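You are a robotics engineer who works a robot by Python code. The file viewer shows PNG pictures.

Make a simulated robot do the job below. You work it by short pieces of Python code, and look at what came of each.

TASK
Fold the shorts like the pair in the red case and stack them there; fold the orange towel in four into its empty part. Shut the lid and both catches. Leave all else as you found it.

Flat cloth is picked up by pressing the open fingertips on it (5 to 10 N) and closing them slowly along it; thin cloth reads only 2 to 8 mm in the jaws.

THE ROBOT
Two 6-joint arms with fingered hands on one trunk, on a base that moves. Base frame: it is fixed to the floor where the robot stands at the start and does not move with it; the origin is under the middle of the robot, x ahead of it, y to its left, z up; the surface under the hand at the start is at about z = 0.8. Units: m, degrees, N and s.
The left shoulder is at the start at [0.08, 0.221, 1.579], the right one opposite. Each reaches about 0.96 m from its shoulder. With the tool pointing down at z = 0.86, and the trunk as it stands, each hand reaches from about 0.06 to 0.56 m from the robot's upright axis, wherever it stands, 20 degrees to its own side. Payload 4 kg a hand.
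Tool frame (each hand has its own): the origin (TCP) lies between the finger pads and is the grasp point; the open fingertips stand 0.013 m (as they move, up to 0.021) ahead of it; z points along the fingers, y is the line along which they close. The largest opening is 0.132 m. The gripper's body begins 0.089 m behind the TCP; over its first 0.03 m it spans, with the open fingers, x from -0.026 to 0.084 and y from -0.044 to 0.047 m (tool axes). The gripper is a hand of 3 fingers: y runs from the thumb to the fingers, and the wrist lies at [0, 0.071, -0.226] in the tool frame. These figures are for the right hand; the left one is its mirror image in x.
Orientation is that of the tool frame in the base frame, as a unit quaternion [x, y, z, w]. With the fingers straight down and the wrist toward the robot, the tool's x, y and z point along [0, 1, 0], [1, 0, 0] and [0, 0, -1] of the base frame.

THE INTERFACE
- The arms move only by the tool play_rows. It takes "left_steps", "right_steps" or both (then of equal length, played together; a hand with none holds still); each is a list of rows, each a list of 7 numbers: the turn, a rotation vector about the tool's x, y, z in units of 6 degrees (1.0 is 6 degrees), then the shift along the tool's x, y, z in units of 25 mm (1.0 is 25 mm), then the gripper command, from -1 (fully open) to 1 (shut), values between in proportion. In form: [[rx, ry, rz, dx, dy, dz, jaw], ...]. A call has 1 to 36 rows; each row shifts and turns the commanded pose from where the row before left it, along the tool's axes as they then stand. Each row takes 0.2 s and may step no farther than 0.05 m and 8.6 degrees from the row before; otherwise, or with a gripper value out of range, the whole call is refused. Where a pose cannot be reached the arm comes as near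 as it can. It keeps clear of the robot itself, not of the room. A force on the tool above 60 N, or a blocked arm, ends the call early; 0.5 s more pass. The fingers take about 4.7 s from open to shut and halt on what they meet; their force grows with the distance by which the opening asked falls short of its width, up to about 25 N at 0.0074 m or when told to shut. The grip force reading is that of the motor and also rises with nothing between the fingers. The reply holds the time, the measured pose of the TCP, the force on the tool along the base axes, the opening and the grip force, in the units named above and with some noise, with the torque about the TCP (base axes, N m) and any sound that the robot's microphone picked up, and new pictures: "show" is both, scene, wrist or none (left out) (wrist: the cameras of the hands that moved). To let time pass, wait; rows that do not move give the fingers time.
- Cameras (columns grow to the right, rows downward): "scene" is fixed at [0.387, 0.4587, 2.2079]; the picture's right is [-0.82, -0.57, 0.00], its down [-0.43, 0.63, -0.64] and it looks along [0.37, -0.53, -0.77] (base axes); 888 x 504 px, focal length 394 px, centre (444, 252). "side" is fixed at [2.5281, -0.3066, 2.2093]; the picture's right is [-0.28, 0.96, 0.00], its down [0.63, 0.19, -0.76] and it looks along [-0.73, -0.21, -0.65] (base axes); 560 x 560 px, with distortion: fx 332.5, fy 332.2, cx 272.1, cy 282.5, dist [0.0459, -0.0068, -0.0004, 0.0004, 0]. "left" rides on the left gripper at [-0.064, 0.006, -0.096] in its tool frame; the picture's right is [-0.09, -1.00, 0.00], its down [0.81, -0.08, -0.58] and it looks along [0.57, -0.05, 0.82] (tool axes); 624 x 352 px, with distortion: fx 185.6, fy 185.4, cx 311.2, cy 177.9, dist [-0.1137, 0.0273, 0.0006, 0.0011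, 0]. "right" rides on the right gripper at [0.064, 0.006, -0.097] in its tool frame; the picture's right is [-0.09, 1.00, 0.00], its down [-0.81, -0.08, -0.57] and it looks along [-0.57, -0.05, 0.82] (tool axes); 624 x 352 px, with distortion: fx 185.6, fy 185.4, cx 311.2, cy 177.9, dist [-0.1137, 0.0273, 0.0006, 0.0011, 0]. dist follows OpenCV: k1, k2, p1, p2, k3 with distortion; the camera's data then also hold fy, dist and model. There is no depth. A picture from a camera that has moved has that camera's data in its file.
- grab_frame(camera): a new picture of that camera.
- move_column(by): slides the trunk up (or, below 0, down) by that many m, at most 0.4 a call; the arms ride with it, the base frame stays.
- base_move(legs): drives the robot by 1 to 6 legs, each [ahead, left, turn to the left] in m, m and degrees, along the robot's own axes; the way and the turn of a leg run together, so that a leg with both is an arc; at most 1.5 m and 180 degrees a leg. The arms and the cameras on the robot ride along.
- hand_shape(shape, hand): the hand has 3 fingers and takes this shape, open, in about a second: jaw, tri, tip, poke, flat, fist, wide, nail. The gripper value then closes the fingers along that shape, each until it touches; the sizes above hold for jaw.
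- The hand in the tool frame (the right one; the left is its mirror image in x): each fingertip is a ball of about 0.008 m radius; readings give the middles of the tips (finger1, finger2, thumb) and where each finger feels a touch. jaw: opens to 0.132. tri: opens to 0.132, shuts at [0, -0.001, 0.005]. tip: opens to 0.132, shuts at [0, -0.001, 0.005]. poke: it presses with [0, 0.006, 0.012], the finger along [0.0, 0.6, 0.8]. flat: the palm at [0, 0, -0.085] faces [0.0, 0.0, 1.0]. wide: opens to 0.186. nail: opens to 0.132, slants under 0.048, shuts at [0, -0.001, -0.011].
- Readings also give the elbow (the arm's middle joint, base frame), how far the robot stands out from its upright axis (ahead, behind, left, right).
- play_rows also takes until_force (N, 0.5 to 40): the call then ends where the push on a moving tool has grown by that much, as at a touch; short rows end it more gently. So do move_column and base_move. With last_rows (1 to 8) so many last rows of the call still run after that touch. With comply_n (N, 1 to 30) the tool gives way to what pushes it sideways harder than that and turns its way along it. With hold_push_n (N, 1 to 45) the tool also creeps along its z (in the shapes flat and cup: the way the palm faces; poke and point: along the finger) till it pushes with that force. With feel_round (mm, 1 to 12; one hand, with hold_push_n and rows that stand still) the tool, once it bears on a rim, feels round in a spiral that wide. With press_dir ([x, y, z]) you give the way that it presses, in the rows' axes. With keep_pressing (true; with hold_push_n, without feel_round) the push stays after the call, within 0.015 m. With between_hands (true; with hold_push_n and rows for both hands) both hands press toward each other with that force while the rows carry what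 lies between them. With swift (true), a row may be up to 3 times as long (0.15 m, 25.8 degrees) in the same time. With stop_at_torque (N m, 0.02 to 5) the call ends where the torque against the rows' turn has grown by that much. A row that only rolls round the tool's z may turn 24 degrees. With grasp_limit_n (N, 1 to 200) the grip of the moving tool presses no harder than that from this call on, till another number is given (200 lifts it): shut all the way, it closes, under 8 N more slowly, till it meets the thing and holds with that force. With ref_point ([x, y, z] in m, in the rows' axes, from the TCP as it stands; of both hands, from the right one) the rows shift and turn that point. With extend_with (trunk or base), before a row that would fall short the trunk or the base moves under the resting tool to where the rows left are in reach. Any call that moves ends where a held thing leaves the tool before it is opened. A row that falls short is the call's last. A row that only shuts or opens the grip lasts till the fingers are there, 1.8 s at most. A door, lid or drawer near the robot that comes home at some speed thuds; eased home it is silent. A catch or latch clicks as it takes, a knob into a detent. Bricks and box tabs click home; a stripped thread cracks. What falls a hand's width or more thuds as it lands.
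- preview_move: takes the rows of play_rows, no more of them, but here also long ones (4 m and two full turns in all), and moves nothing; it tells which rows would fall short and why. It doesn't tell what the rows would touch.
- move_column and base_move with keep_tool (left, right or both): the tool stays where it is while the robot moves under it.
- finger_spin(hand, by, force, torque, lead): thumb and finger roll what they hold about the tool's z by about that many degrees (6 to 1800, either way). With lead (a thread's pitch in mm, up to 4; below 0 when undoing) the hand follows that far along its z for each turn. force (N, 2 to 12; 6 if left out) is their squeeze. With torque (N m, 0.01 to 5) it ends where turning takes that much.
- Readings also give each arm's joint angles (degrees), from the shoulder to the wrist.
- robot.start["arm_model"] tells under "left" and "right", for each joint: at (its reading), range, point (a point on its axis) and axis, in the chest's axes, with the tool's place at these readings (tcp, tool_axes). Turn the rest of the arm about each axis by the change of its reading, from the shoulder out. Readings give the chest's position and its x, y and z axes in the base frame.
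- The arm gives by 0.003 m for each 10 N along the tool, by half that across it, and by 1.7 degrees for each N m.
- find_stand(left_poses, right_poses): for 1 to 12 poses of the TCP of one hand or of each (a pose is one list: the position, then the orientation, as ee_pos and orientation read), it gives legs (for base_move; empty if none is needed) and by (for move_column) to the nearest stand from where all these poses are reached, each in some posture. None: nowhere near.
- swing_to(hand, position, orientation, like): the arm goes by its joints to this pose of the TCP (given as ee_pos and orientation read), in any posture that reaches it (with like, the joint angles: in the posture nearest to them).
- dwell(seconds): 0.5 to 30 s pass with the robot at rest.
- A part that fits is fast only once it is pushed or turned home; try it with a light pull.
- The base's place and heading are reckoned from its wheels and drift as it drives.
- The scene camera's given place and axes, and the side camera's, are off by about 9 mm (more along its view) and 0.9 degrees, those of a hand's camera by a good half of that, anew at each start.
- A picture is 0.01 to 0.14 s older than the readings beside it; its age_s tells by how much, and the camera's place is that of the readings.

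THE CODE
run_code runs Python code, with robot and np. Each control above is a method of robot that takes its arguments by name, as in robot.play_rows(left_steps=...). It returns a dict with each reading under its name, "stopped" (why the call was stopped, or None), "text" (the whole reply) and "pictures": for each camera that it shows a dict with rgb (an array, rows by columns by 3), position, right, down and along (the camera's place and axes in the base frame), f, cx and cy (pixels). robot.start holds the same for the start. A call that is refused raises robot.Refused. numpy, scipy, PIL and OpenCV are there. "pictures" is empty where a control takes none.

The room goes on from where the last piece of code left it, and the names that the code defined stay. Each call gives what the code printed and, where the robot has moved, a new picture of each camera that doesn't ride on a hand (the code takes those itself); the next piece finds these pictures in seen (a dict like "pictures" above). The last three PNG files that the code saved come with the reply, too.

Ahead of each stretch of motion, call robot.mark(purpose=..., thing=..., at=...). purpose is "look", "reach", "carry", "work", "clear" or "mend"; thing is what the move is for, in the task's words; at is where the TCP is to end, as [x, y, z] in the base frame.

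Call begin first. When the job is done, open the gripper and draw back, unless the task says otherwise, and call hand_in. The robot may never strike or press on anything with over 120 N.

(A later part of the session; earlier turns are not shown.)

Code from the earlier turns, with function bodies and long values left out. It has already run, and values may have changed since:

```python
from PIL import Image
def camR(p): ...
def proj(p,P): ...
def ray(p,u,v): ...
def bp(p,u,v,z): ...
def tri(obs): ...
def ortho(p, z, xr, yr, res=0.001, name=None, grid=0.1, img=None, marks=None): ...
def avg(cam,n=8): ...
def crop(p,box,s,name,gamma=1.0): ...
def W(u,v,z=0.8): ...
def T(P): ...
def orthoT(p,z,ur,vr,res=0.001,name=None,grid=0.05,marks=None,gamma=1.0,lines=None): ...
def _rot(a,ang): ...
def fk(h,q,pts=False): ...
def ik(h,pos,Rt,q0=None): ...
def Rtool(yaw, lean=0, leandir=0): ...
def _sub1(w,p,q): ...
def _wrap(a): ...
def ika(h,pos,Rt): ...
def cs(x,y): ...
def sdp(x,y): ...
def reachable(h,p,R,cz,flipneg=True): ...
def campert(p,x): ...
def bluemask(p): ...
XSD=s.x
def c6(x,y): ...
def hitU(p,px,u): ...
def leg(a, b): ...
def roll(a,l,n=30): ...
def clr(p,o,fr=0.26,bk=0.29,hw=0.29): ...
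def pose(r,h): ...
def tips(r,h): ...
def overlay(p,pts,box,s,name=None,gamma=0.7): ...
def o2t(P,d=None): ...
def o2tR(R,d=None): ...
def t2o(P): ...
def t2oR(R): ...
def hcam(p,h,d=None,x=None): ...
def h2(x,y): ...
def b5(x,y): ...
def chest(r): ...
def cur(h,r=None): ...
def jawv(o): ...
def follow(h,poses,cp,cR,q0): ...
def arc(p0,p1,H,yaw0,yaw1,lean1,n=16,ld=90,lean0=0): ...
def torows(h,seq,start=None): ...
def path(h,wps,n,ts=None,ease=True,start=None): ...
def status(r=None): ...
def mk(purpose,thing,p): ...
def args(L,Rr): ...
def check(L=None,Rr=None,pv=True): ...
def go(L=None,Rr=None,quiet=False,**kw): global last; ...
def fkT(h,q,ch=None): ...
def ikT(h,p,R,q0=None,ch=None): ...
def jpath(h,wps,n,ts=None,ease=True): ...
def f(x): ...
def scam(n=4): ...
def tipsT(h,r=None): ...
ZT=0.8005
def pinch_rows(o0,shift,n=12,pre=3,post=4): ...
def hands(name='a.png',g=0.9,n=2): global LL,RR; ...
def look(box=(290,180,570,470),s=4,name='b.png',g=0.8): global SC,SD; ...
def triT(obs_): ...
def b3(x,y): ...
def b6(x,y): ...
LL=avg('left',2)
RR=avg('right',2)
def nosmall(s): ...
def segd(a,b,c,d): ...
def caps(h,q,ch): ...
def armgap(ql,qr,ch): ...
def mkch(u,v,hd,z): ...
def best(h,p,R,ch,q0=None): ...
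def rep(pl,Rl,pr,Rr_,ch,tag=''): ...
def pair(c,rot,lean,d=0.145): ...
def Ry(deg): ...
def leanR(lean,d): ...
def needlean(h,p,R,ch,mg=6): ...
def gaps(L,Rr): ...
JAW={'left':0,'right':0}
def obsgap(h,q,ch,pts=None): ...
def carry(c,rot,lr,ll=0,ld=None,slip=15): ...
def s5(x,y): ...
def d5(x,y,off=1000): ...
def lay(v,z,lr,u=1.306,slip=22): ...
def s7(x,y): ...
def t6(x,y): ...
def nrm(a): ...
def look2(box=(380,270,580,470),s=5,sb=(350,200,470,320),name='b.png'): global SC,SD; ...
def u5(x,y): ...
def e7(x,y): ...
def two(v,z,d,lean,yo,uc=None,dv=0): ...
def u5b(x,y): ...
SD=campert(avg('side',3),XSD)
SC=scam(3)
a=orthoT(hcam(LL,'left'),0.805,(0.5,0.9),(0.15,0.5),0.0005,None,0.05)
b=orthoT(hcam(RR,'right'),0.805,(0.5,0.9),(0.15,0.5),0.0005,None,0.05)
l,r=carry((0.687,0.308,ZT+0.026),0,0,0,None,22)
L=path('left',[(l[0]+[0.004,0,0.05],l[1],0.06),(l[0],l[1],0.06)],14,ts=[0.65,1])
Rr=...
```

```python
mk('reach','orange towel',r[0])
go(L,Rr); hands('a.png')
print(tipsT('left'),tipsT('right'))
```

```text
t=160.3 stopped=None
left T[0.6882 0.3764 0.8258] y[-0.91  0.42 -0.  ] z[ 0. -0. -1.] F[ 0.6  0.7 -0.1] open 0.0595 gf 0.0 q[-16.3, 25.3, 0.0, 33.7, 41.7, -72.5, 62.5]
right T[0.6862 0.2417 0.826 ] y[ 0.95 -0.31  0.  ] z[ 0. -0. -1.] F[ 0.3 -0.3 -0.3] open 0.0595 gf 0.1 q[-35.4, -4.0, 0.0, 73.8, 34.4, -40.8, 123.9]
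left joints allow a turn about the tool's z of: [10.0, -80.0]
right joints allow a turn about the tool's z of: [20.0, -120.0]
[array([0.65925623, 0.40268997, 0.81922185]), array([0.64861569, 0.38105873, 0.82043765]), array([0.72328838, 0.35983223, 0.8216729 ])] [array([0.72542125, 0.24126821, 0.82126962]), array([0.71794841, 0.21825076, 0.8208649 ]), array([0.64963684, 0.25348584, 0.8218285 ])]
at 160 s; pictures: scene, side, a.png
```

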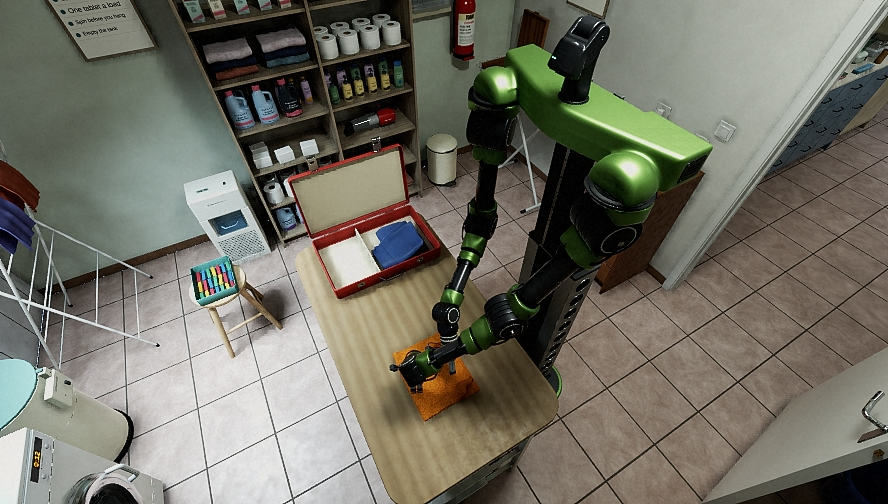

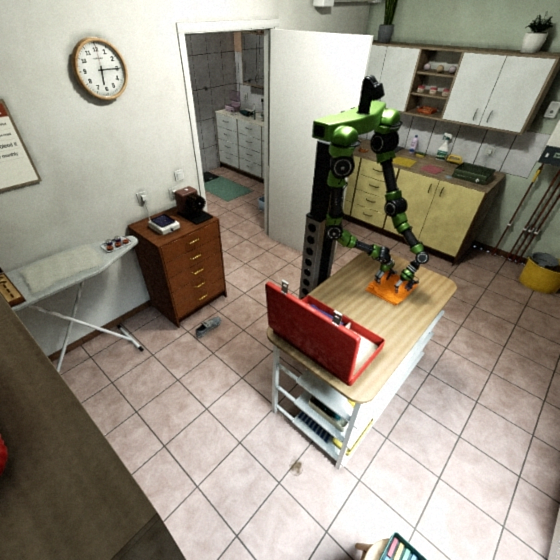

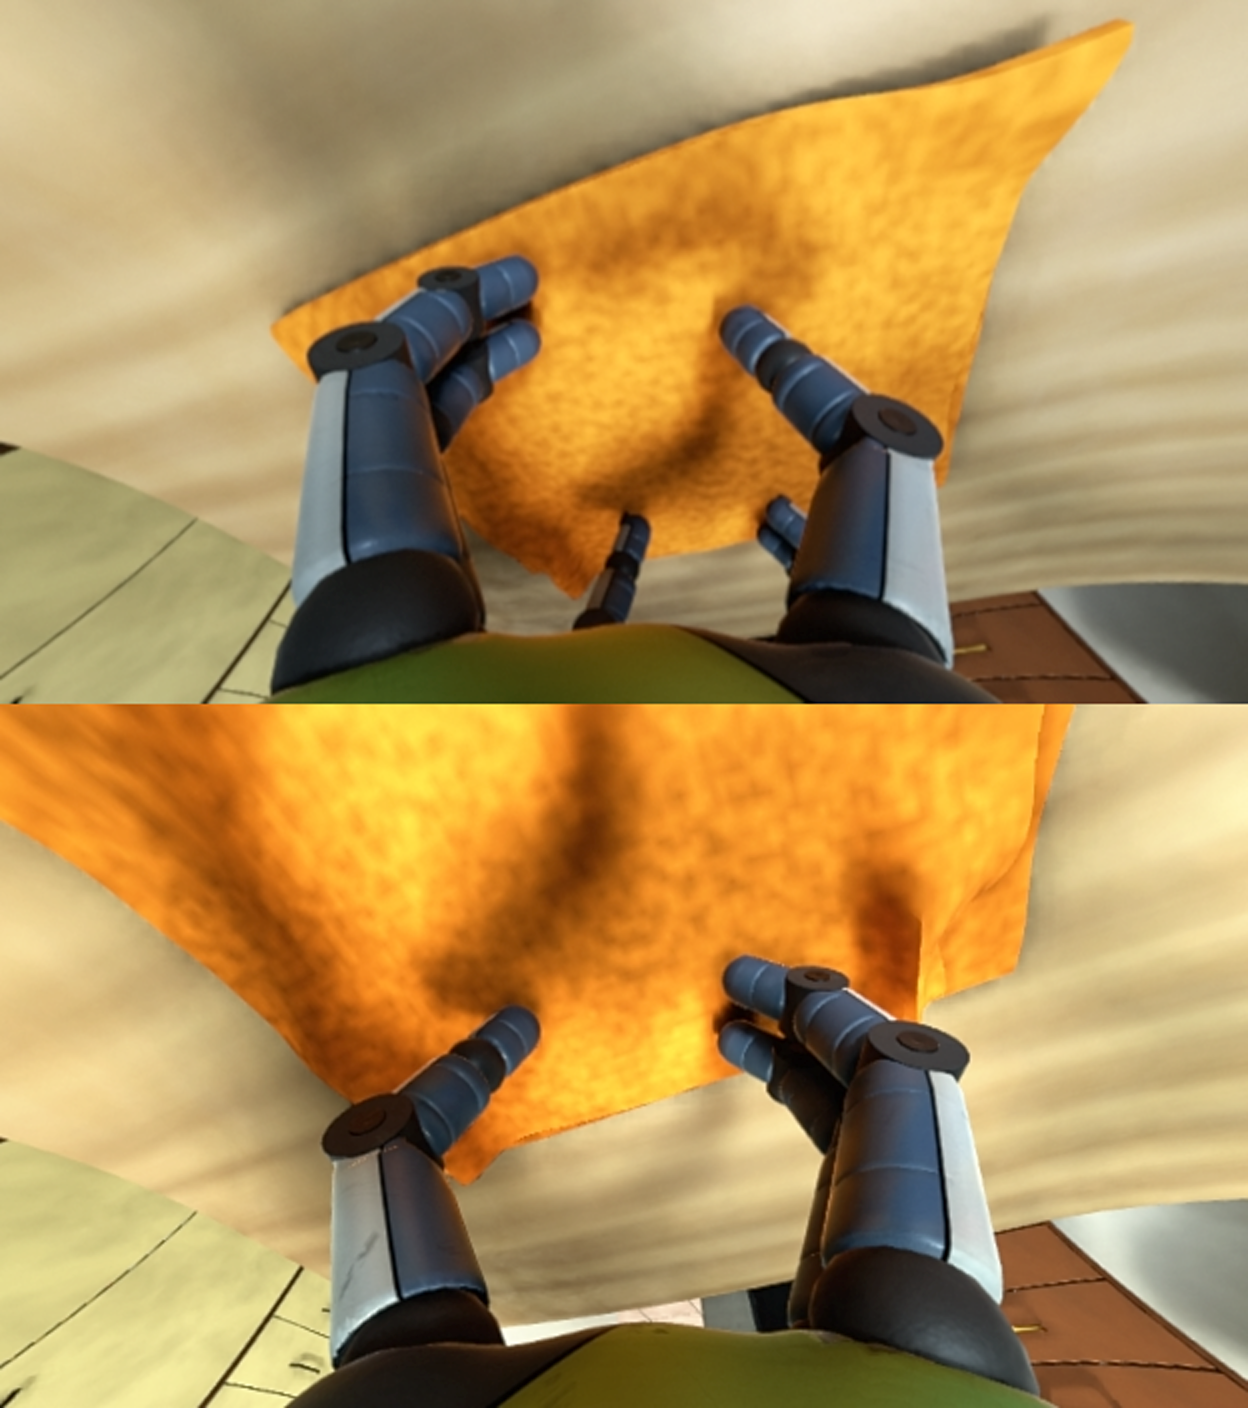

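```python
mk('work','orange towel',(0.687,0.241,0.816))
rows=pinch_rows(0.06,0.0,n=14,pre=5)
last=robot.play_rows(left_steps=rows,right_steps=rows,hold_push_n=8); JAW['left']=0;JAW['right']=0
status(); hands('a.png')
```

```text
t=168.0 stopped=None
left T[0.6884 0.3776 0.8179] y[-0.91  0.42 -0.  ] z[ 0. -0. -1.] F[-1.  -1.1  7.5] open 0.0123 gf 25.2 q[-16.3, 28.8, 0.0, 25.8, 42.8, -69.2, 59.3]
right T[0.6855 0.2426 0.8174] y[ 0.95 -0.31  0.  ] z[ 0.  0. -1.] F[1.5 1.  7.5] open 0.0147 gf 25.0 q[-35.3, -3.1, 0.0, 71.1, 35.6, -39.3, 122.2]
left_mean force: [-0.64, -0.18, 6.84]
right_mean force: [0.73, -0.34, 6.86]
left joints allow a turn about the tool's z of: [0.0, -80.0]
right joints allow a turn about the tool's z of: [20.0, -120.0]
at 168 s; pictures: scene, side, a.png
```

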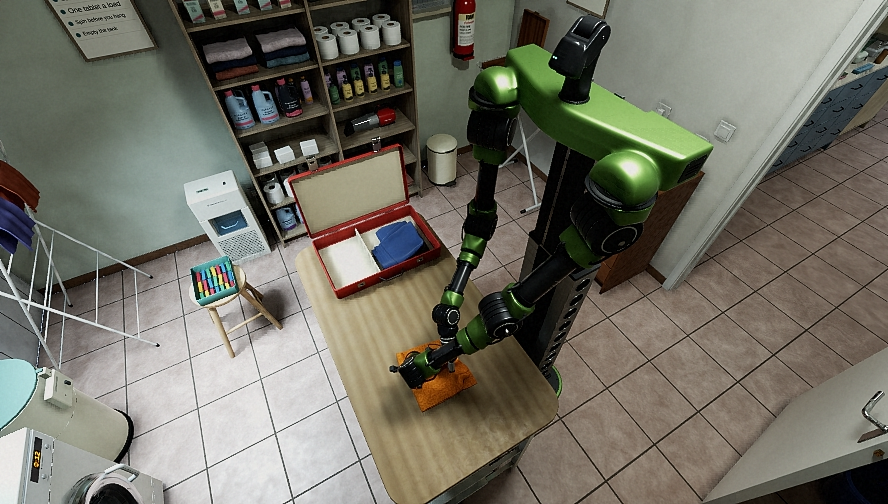

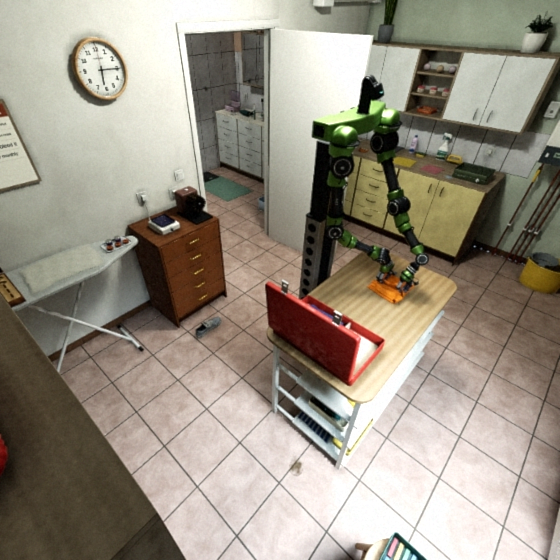

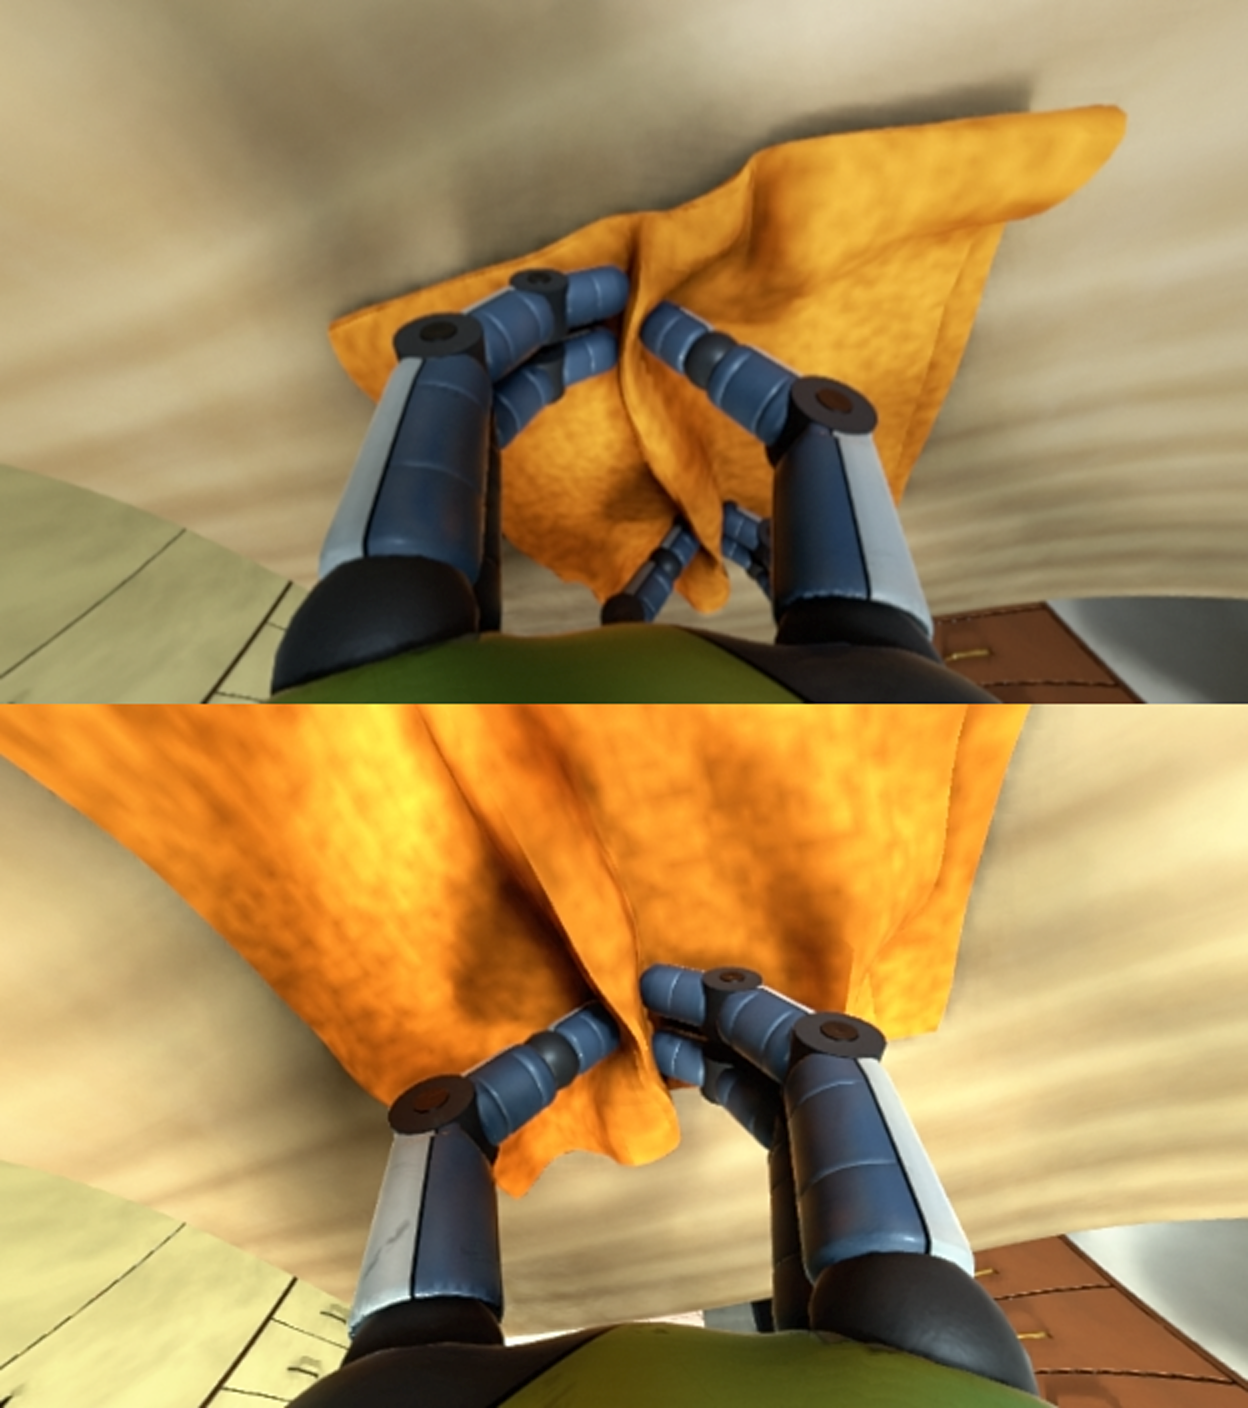

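```python
D=0.135
def cpath(keys,n,ts=None,ease=True):
    Ls=[carry(*k)[0] for k in keys]; Rs=[carry(*k)[1] for k in keys]
    if ts is None:
        c0=(cur('left')[0]+cur('right')[0])/2; cs=[c0]+[np.array(k[0]) for k in keys]
        d=[np.linalg.norm(cs[i+1]-cs[i])+1e-3 for i in range(len(keys))]; ts=np.cumsum(d)/np.sum(d)
    return path('left',Ls,n,ts,ease),path('right',Rs,n,ts,ease)
L,Rr=cpath([((0.687,0.310,0.87),0,0,0,None,22),((0.687,0.310,0.965),0,14,0,None,22)],13)
check(L,Rr); print(gaps(L,Rr))
mk('work','orange towel',Rr[-1][0])
go(L,Rr); hands('a.png'); look2((350,280,520,450),6,(340,230,450,330))
```

```text
left margin [27, 33, 39, 36, 33, 31, 29, 26, 24, 23, 21, 20, 19] maxstep mm 15 deg 0.1 dq 6.0 qend [-16.  15.   0.  75.  40. -96.  82.]
right margin [49, 48, 46, 45, 43, 42, 42, 42, 42, 41, 41, 41, 41] maxstep mm 15 deg 2.2 dq 4.0 qend [-37. -17.   0. 106.  27. -45. 131.]
every row is in reach
[21, 21, 21, 21, 21, 24, 27, 31, 35, 38, 41, 43, 45]
t=171.1 stopped=None
left T[0.6878 0.3755 0.9625] y[-0.9   0.43 -0.  ] z[-0. -0. -1.] F[-0.5 -0.6  0.3] open 0.0115 gf 25.2 q[-16.3, 13.9, 0.0, 75.8, 39.6, -96.3, 82.1]
right T[0.687  0.2417 0.9613] y[ 0.94 -0.28 -0.17] z[-0.11  0.21 -0.97] F[ 0.1  0.6 -1.1] open 0.0143 gf 25.1 q[-36.9, -17.1, 0.0, 105.9, 27.8, -44.7, 129.8]
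left joints allow a turn about the tool's z of: [40.0, -80.0]
right joints allow a turn about the tool's z of: [20.0, -110.0]
at 173 s; pictures: scene, side, a.png, b.png
```

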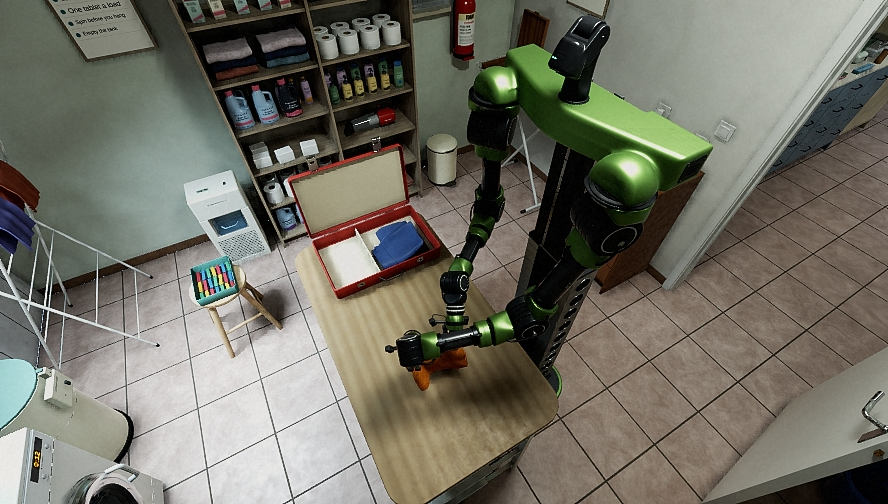

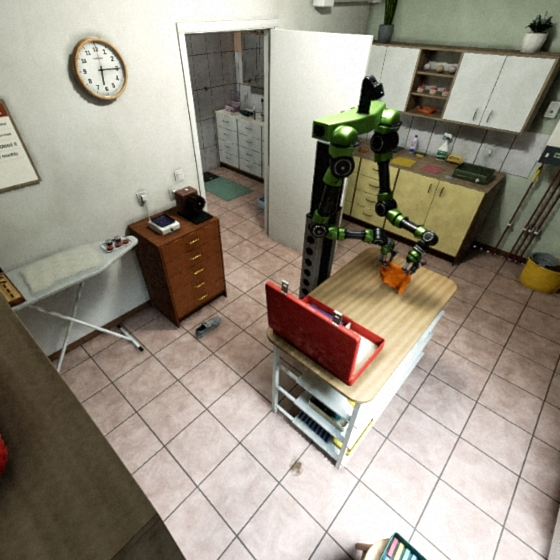

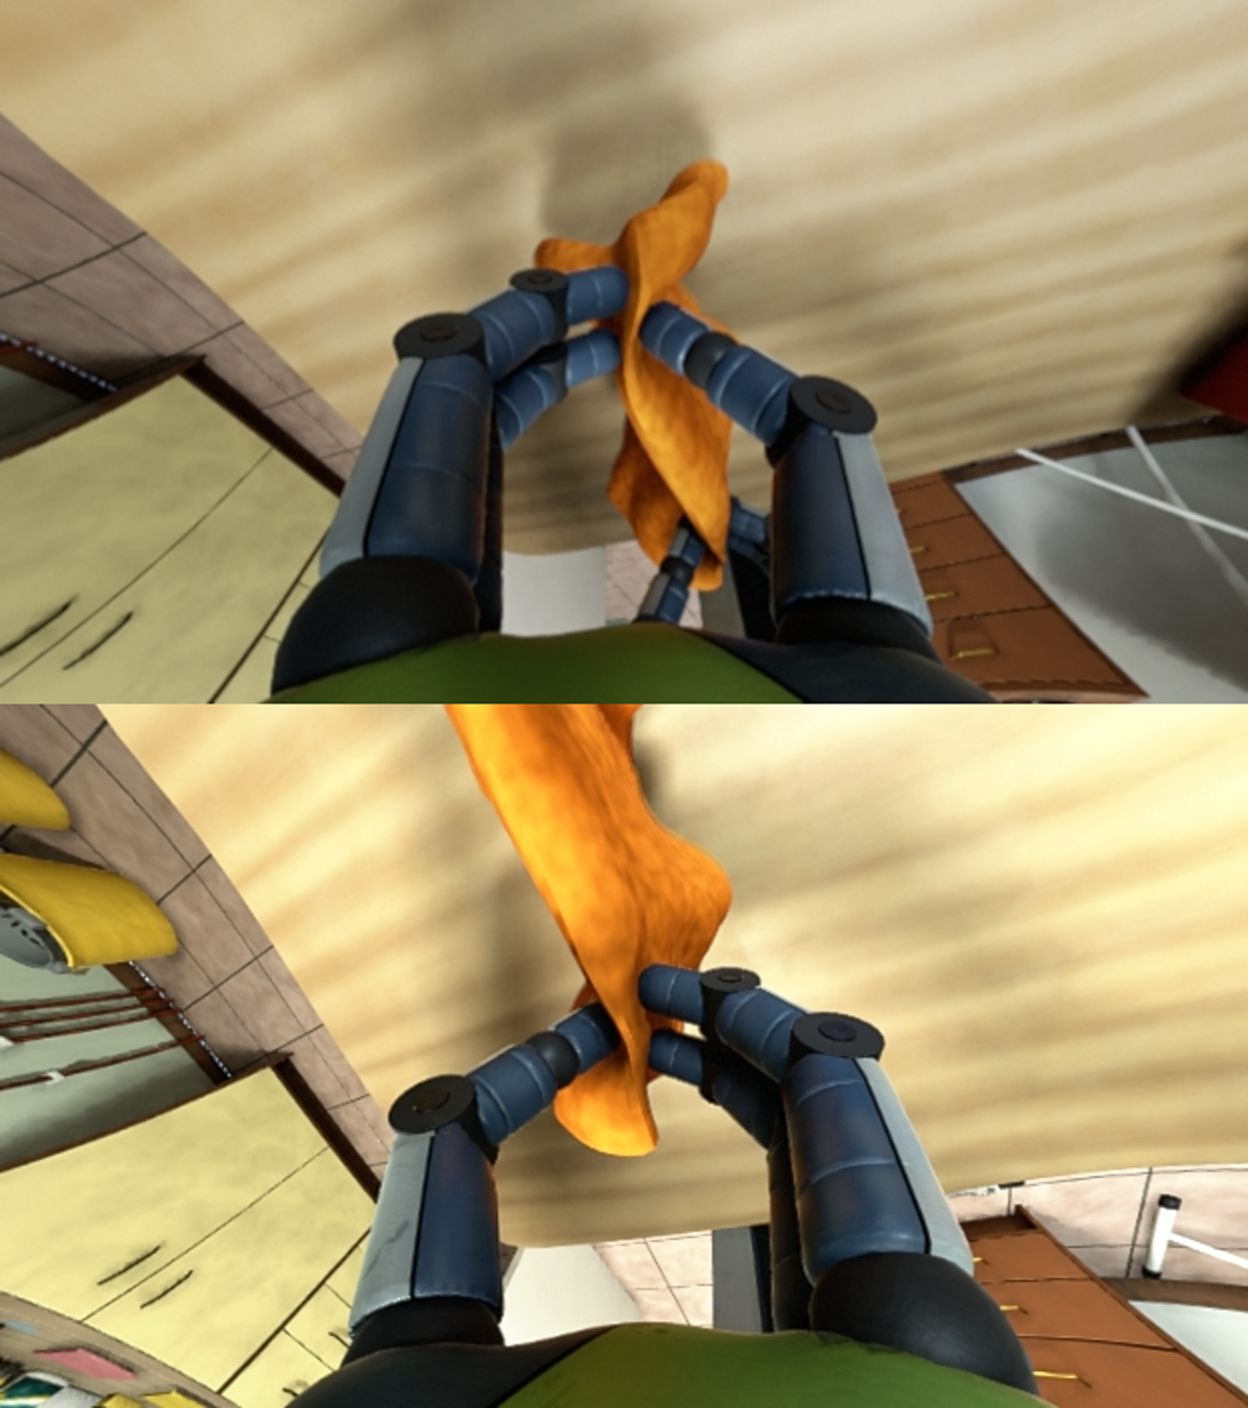

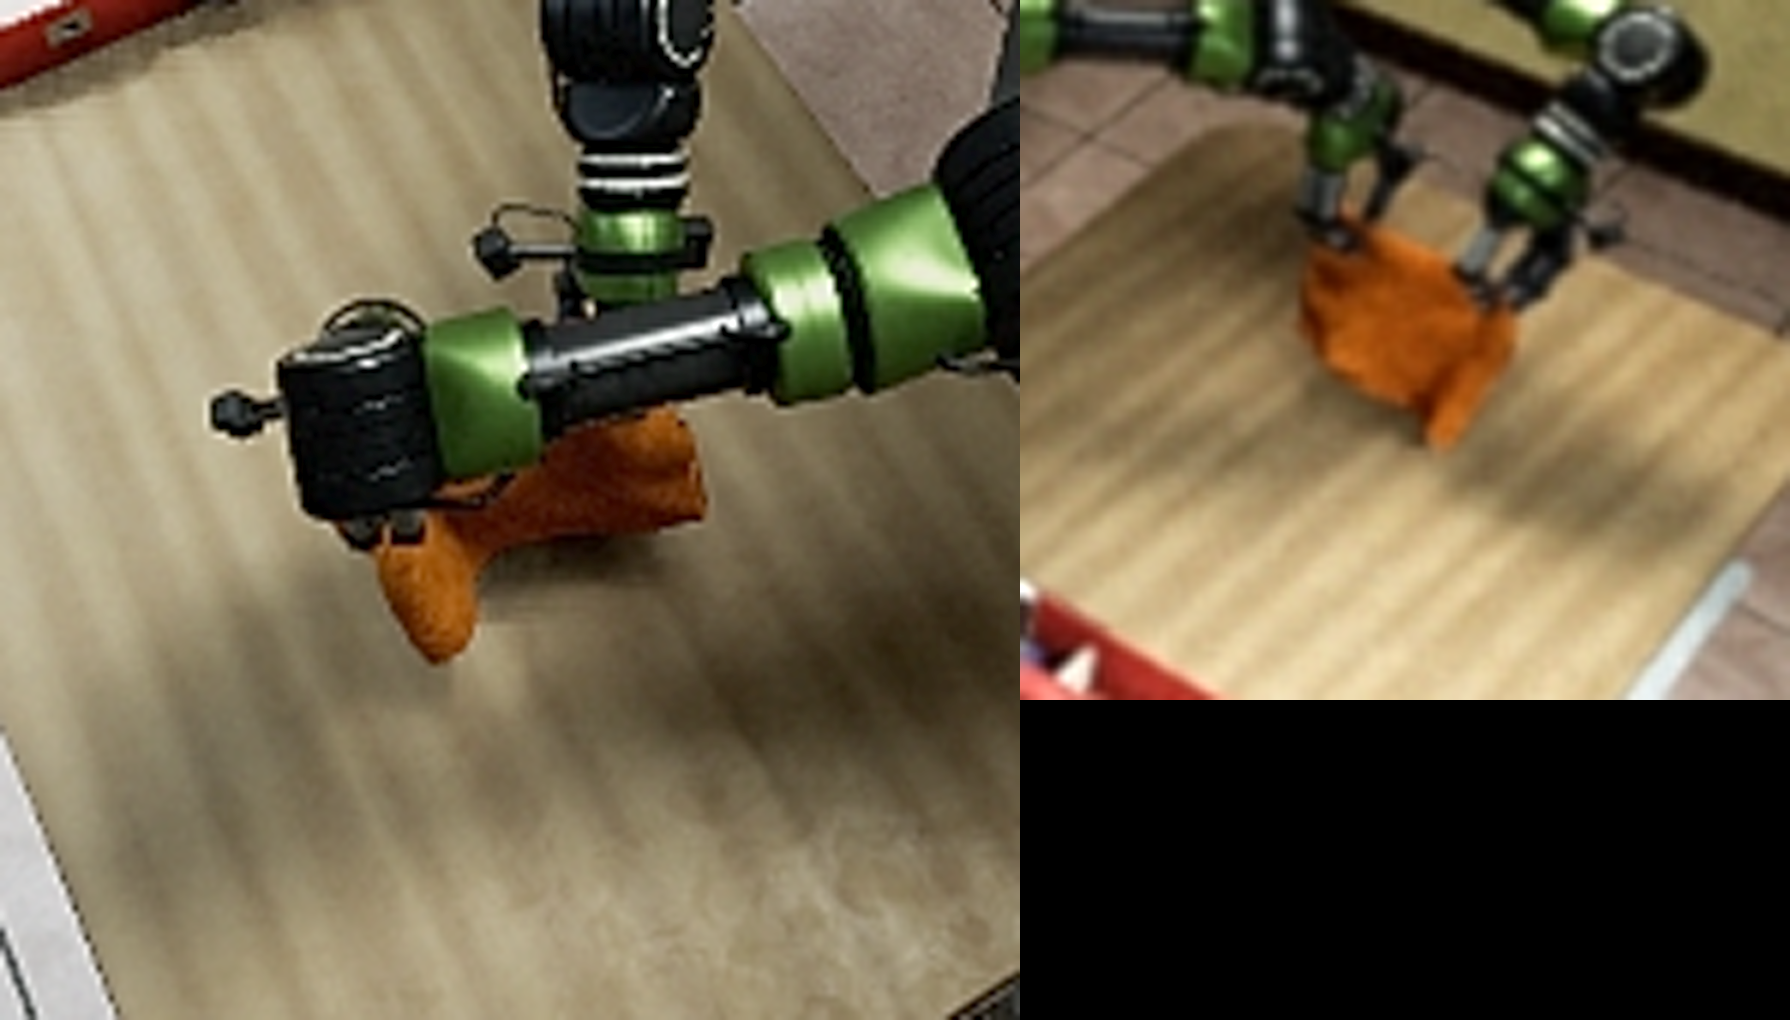

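```python
def sxy(x,y,box=(350,280,520,450),s=6): return (box[0]+(x+0.5)/s-0.5,box[1]+(y+0.5)/s-0.5)
def dxy(x,y,x0=1020,sb=(340,230,450,330),s=7): return (sb[0]+(x-x0+0.5)/s-0.5,sb[1]+(y+0.5)/s-0.5)
Lc=hcam(LL,'left'); Rc=hcam(RR,'right')
print('corner -u',triT([(SC,*sxy(440,660)),(Lc,*h2(540,250))]))
print('corner +u',triT([(SD,*dxy(1442,447)),(Lc,*h2(712,168))]))
ch=chest(last); print(ch[0])
for c,lr in [((0.835,0.52,1.0),44),((0.835,0.55,1.0),44),((0.835,0.57,1.0),44),((0.835,0.55,0.97),40),((0.835,0.55,0.95),36),((0.835,0.56,0.94),30)]:
    for ll in (0,10,20):
        l,r=carry(c,90,lr,ll,88,22); rep(l[0],l[1],r[0],r[1],ch,str((c,lr,ll)))
```

```text
corner -u (array([0.637 , 0.3824, 0.8486]), array([0.0005, 0.0005]))
corner +u (array([0.7452, 0.3894, 0.8252]), array([0.0018, 0.0018]))
[ 0.72344199 -0.12096774  1.5834    ]
((0.835, 0.52, 1.0), 44, 0) 24 27 0.038 [-23.  31.   0.  56.  20. -52. 148.] [ -2.  11.   0.  83.  10. -88.  17.]
((0.835, 0.52, 1.0), 44, 10) 25 27 0.027 [-25.  24.   0.  65.  17. -44. 147.] [ -2.  11.   0.  83.  10. -88.  17.]
((0.835, 0.52, 1.0), 44, 20) 26 27 0.02 [-27.  18.   0.  70.  14. -35. 146.] [ -2.  11.   0.  83.  10. -88.  17.]
((0.835, 0.55, 1.0), 44, 0) 28 29 0.038 [-22.  37.   0.  45.  22. -47. 144.] [ -2.  16.   0.  77.  10. -86.  17.]
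((0.835, 0.55, 1.0), 44, 10) 28 29 0.027 [-24.  30.   0.  56.  19. -41. 144.] [ -2.  16.   0.  77.  10. -86.  17.]
((0.835, 0.55, 1.0), 44, 20) 30 29 0.02 [-25.  23.   0.  63.  17. -33. 142.] [ -2.  16.   0.  77.  10. -86.  17.]
((0.835, 0.57, 1.0), 44, 0) 31 30 0.038 [-22.  43.   0.  34.  25. -43. 141.] [ -2.  19.   0.  72.  10. -85.  16.]
((0.835, 0.57, 1.0), 44, 10) 31 30 0.027 [-23.  34.   0.  49.  21. -39. 141.] [ -2.  19.   0.  72.  10. -85.  16.]
((0.835, 0.57, 1.0), 44, 20) 33 30 0.02 [-24.  27.   0.  57.  19. -31. 139.] [ -2.  19.   0.  72.  10. -85.  16.]
((0.835, 0.55, 0.97), 40, 0) 32 30 0.033 [-22.  40.   0.  34.  26. -40. 140.] [ -2.  19.   0.  68.  10. -85.  16.]
((0.835, 0.55, 0.97), 40, 10) 32 30 0.024 [-24.  31.   0.  48.  22. -36. 140.] [ -2.  19.   0.  68.  10. -85.  16.]
((0.835, 0.55, 0.97), 40, 20) 34 30 0.018 [-25.  25.   0.  56.  20. -27. 138.] [ -2.  19.   0.  68.  10. -85.  16.]
((0.835, 0.55, 0.95), 36, 0) 19 30 0.029 [-22.  46.   0.  21.  31. -33. 133.] [ -2.  22.   0.  61.  10. -85.  16.]
((0.835, 0.55, 0.95), 36, 10) 35 30 0.021 [-24.  33.   0.  42.  25. -31. 137.] [ -2.  22.   0.  61.  10. -85.  16.]
((0.835, 0.55, 0.95), 36, 20) 37 30 0.015 [-25.  26.   0.  50.  23. -23. 135.] [ -2.  22.   0.  61.  10. -85.  16.]
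((0.835, 0.56, 0.94), 30, 0) no -99 28.63921607676471
((0.835, 0.56, 0.94), 30, 10) 30 29 0.018 [-23.  38.   0.  32.  30. -27. 131.] [ -1.  30.   0.  49.  11. -86.  16.]
((0.835, 0.56, 0.94), 30, 20) 40 29 0.012 [-25.  30.   0.  42.  29. -20. 129.] [ -1.  30.   0.  49.  11. -86.  16.]
at 173 s; pictures: none, as the robot has not moved
```

```python
L,Rr=cpath([((0.715,0.335,0.99),18,30,0,None,22),((0.77,0.41,1.005),50,42,0,96,22),((0.835,0.56,1.005),90,42,5,88,22)],24,ts=[0.22,0.55,1])
check(L,Rr); print(gaps(L,Rr)); print([round(float(np.linalg.norm(a[0]-b[0])),3) for a,b in zip(L,Rr)])
```

```text
left margin [19, 20, 21, 21, 22, 24, 26, 28, 30, 32, 35, 38, 41, 44, 47, 48, 45, 42, 39, 37, 34, 32, 30, 29] maxstep mm 12 deg 3.9 dq 3.0 qend [-23.  35.   0.  49.  21. -45. 143.]
right margin [41, 40, 39, 38, 37, 37, 36, 36, 36, 36, 37, 38, 40, 37, 34, 31, 29, 27, 26, 25, 25, 25, 26, 26] maxstep mm 23 deg 6.2 dq 9.0 qend [ -2.  19.   0.  74.  10. -89.  17.]
every row is in reach
[47, 51, 56, 61, 67, 73, 78, 79, 80, 80, 80, 80, 80, 74, 68, 63, 57, 52, 47, 42, 38, 35, 32, 30]
[0.134, 0.134, 0.135, 0.135, 0.135, 0.135, 0.135, 0.135, 0.135, 0.135, 0.135, 0.135, 0.135, 0.135, 0.135, 0.135, 0.135, 0.135, 0.135, 0.135, 0.135, 0.135, 0.135, 0.135]
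at 173 s; pictures: scene, side
```

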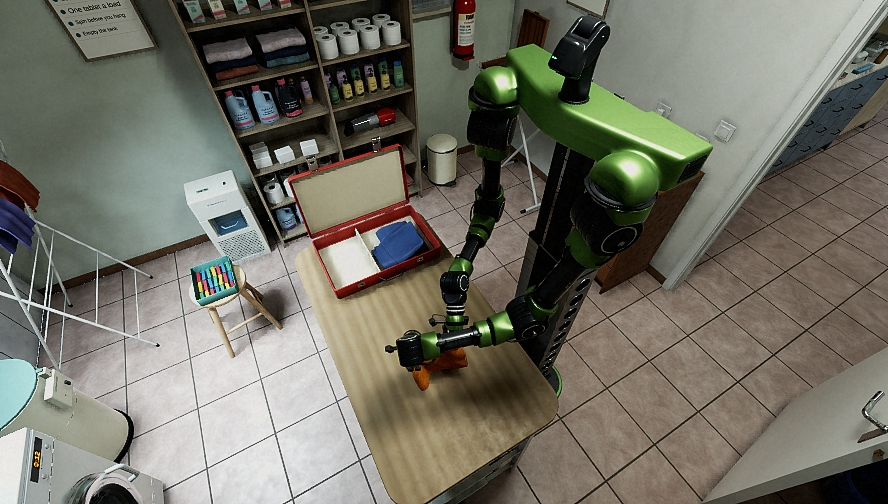

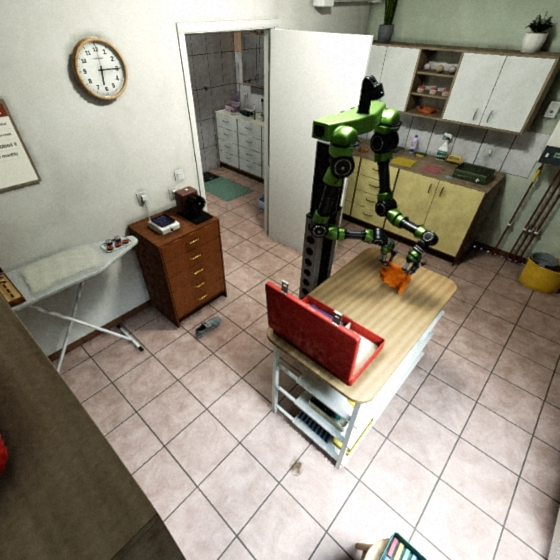

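```python
mk('carry','orange towel',Rr[-1][0])
go(L,Rr); hands('a.png'); look2((300,270,470,440),6,(350,240,460,340))
print(chest(last))
```

```text
t=178.3 stopped=None
left T[0.7689 0.5626 1.0066] y[-0.73 -0.68 -0.07] z[ 0.    0.09 -1.  ] F[3.6 1.2 0.1] open 0.0101 gf 24.7 q[-23.0, 34.0, 0.0, 51.4, 20.3, -45.2, 144.5]
right T[0.9035 0.5581 1.0059] y[0.3  0.7  0.64] z[ 0.02  0.67 -0.74] F[-4.4  0.8 -1.5] open 0.0119 gf 24.9 q[-1.6, 17.4, 0.0, 76.2, 10.0, -89.4, 17.1]
left joints allow a turn about the tool's z of: [50.0, -10.0]
right joints allow a turn about the tool's z of: [320.0, -350.0]
(array([ 0.72400296, -0.11830592,  1.5834    ]), array([[-1.95976967e-02, -9.99830396e-01,  5.39120802e-04],
       [ 9.99830396e-01, -1.95976967e-02,  3.19989824e-03],
       [-3.20000000e-03,  6.00000000e-04,  1.00000000e+00]]))
at 179 s; pictures: scene, side, a.png, b.png
```

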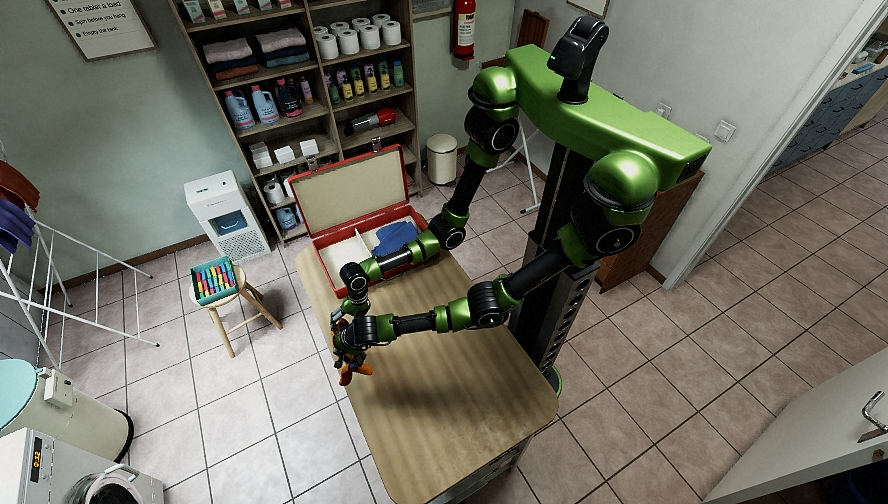

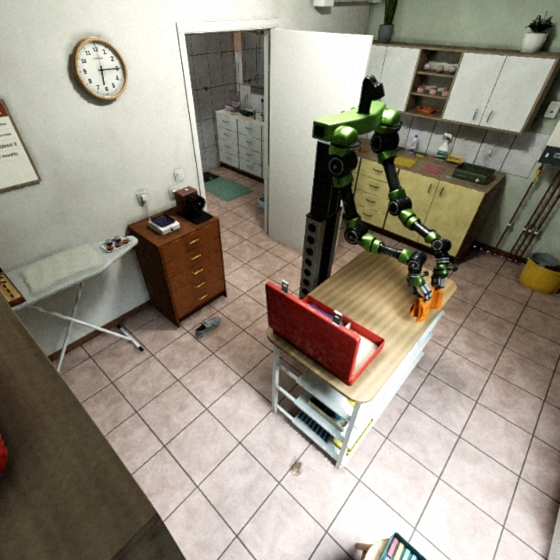

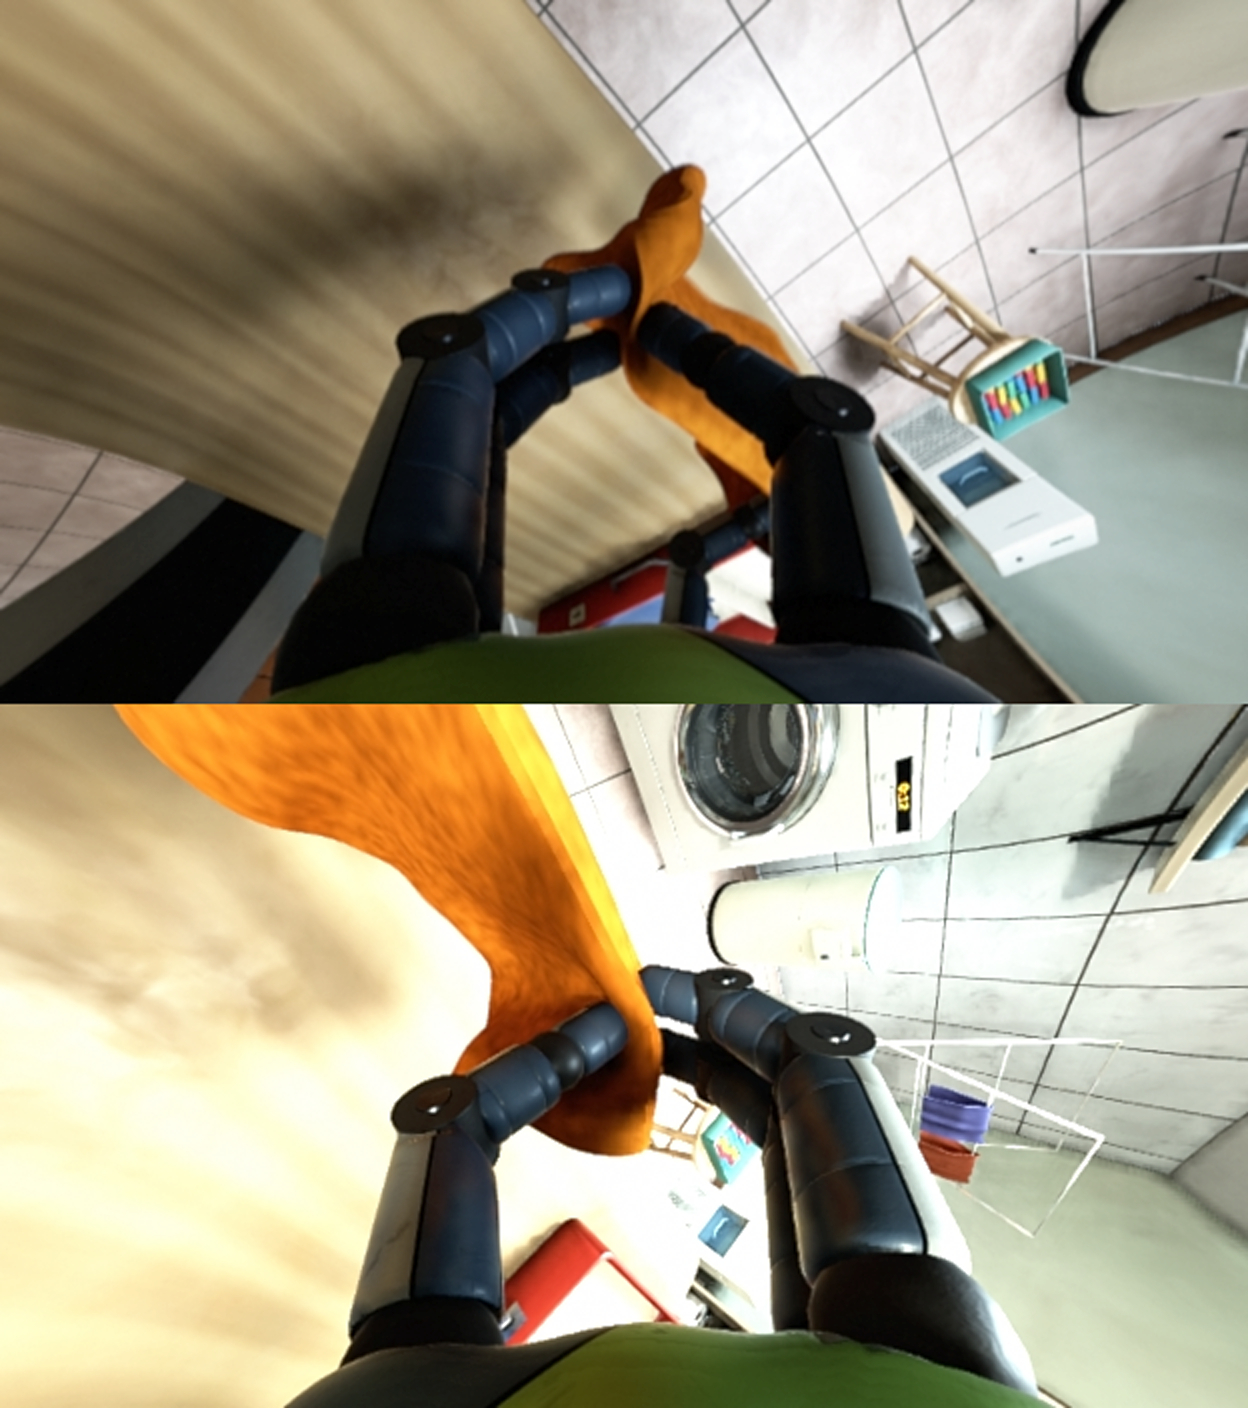

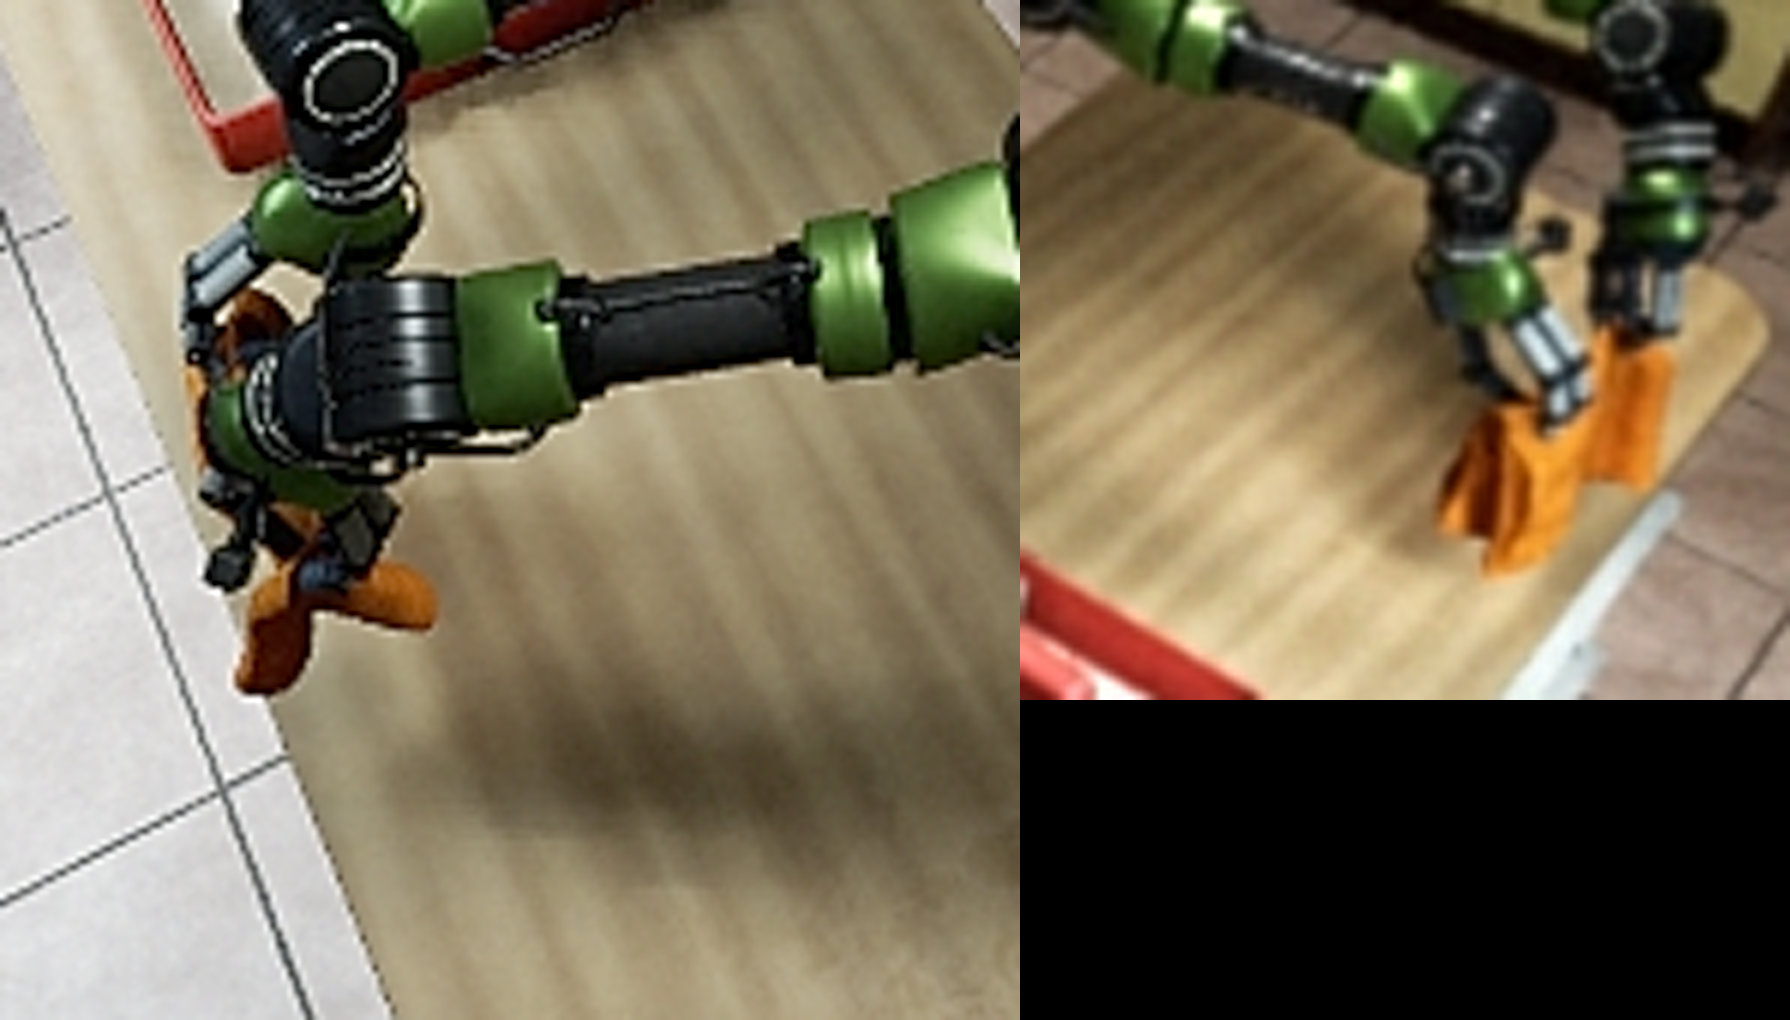

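```python
SC=scam(6); SD=campert(avg('side',6),XSD)
a=crop(SC,(320,305,390,395),12,'tmp.jpg',0.7); b=crop(SD,(400,270,460,330),16,'tmp.jpg',0.8)
H=max(a.shape[0],b.shape[0]); o=np.zeros((H,a.shape[1]+b.shape[1],3),np.uint8); o[:a.shape[0],:a.shape[1]]=a; o[:b.shape[0],a.shape[1]:]=b
Image.fromarray(o).save('b.png'); print(a.shape,b.shape)
Lc=hcam(LL,'left'); Rc=hcam(RR,'right')
bx=(300,270,470,440); sb=(350,240,460,340)
print('corner -v',triT([(SC,*sxy(432,615,bx)),(Lc,*h2(548,262))]))
print('corner +v',triT([(SC,*sxy(255,688,bx)),(Lc,*h2(690,170)),(SD,*dxy(1645,482,1020,sb))]))
```

```text
(1080, 840, 3) (960, 960, 3)
corner -v (array([0.7574, 0.5208, 0.8948]), array([0.0092, 0.0092]))
corner +v (array([0.7771, 0.6207, 0.8777]), array([0.0057, 0.0058, 0.0017]))
at 179 s; pictures: b.png
```

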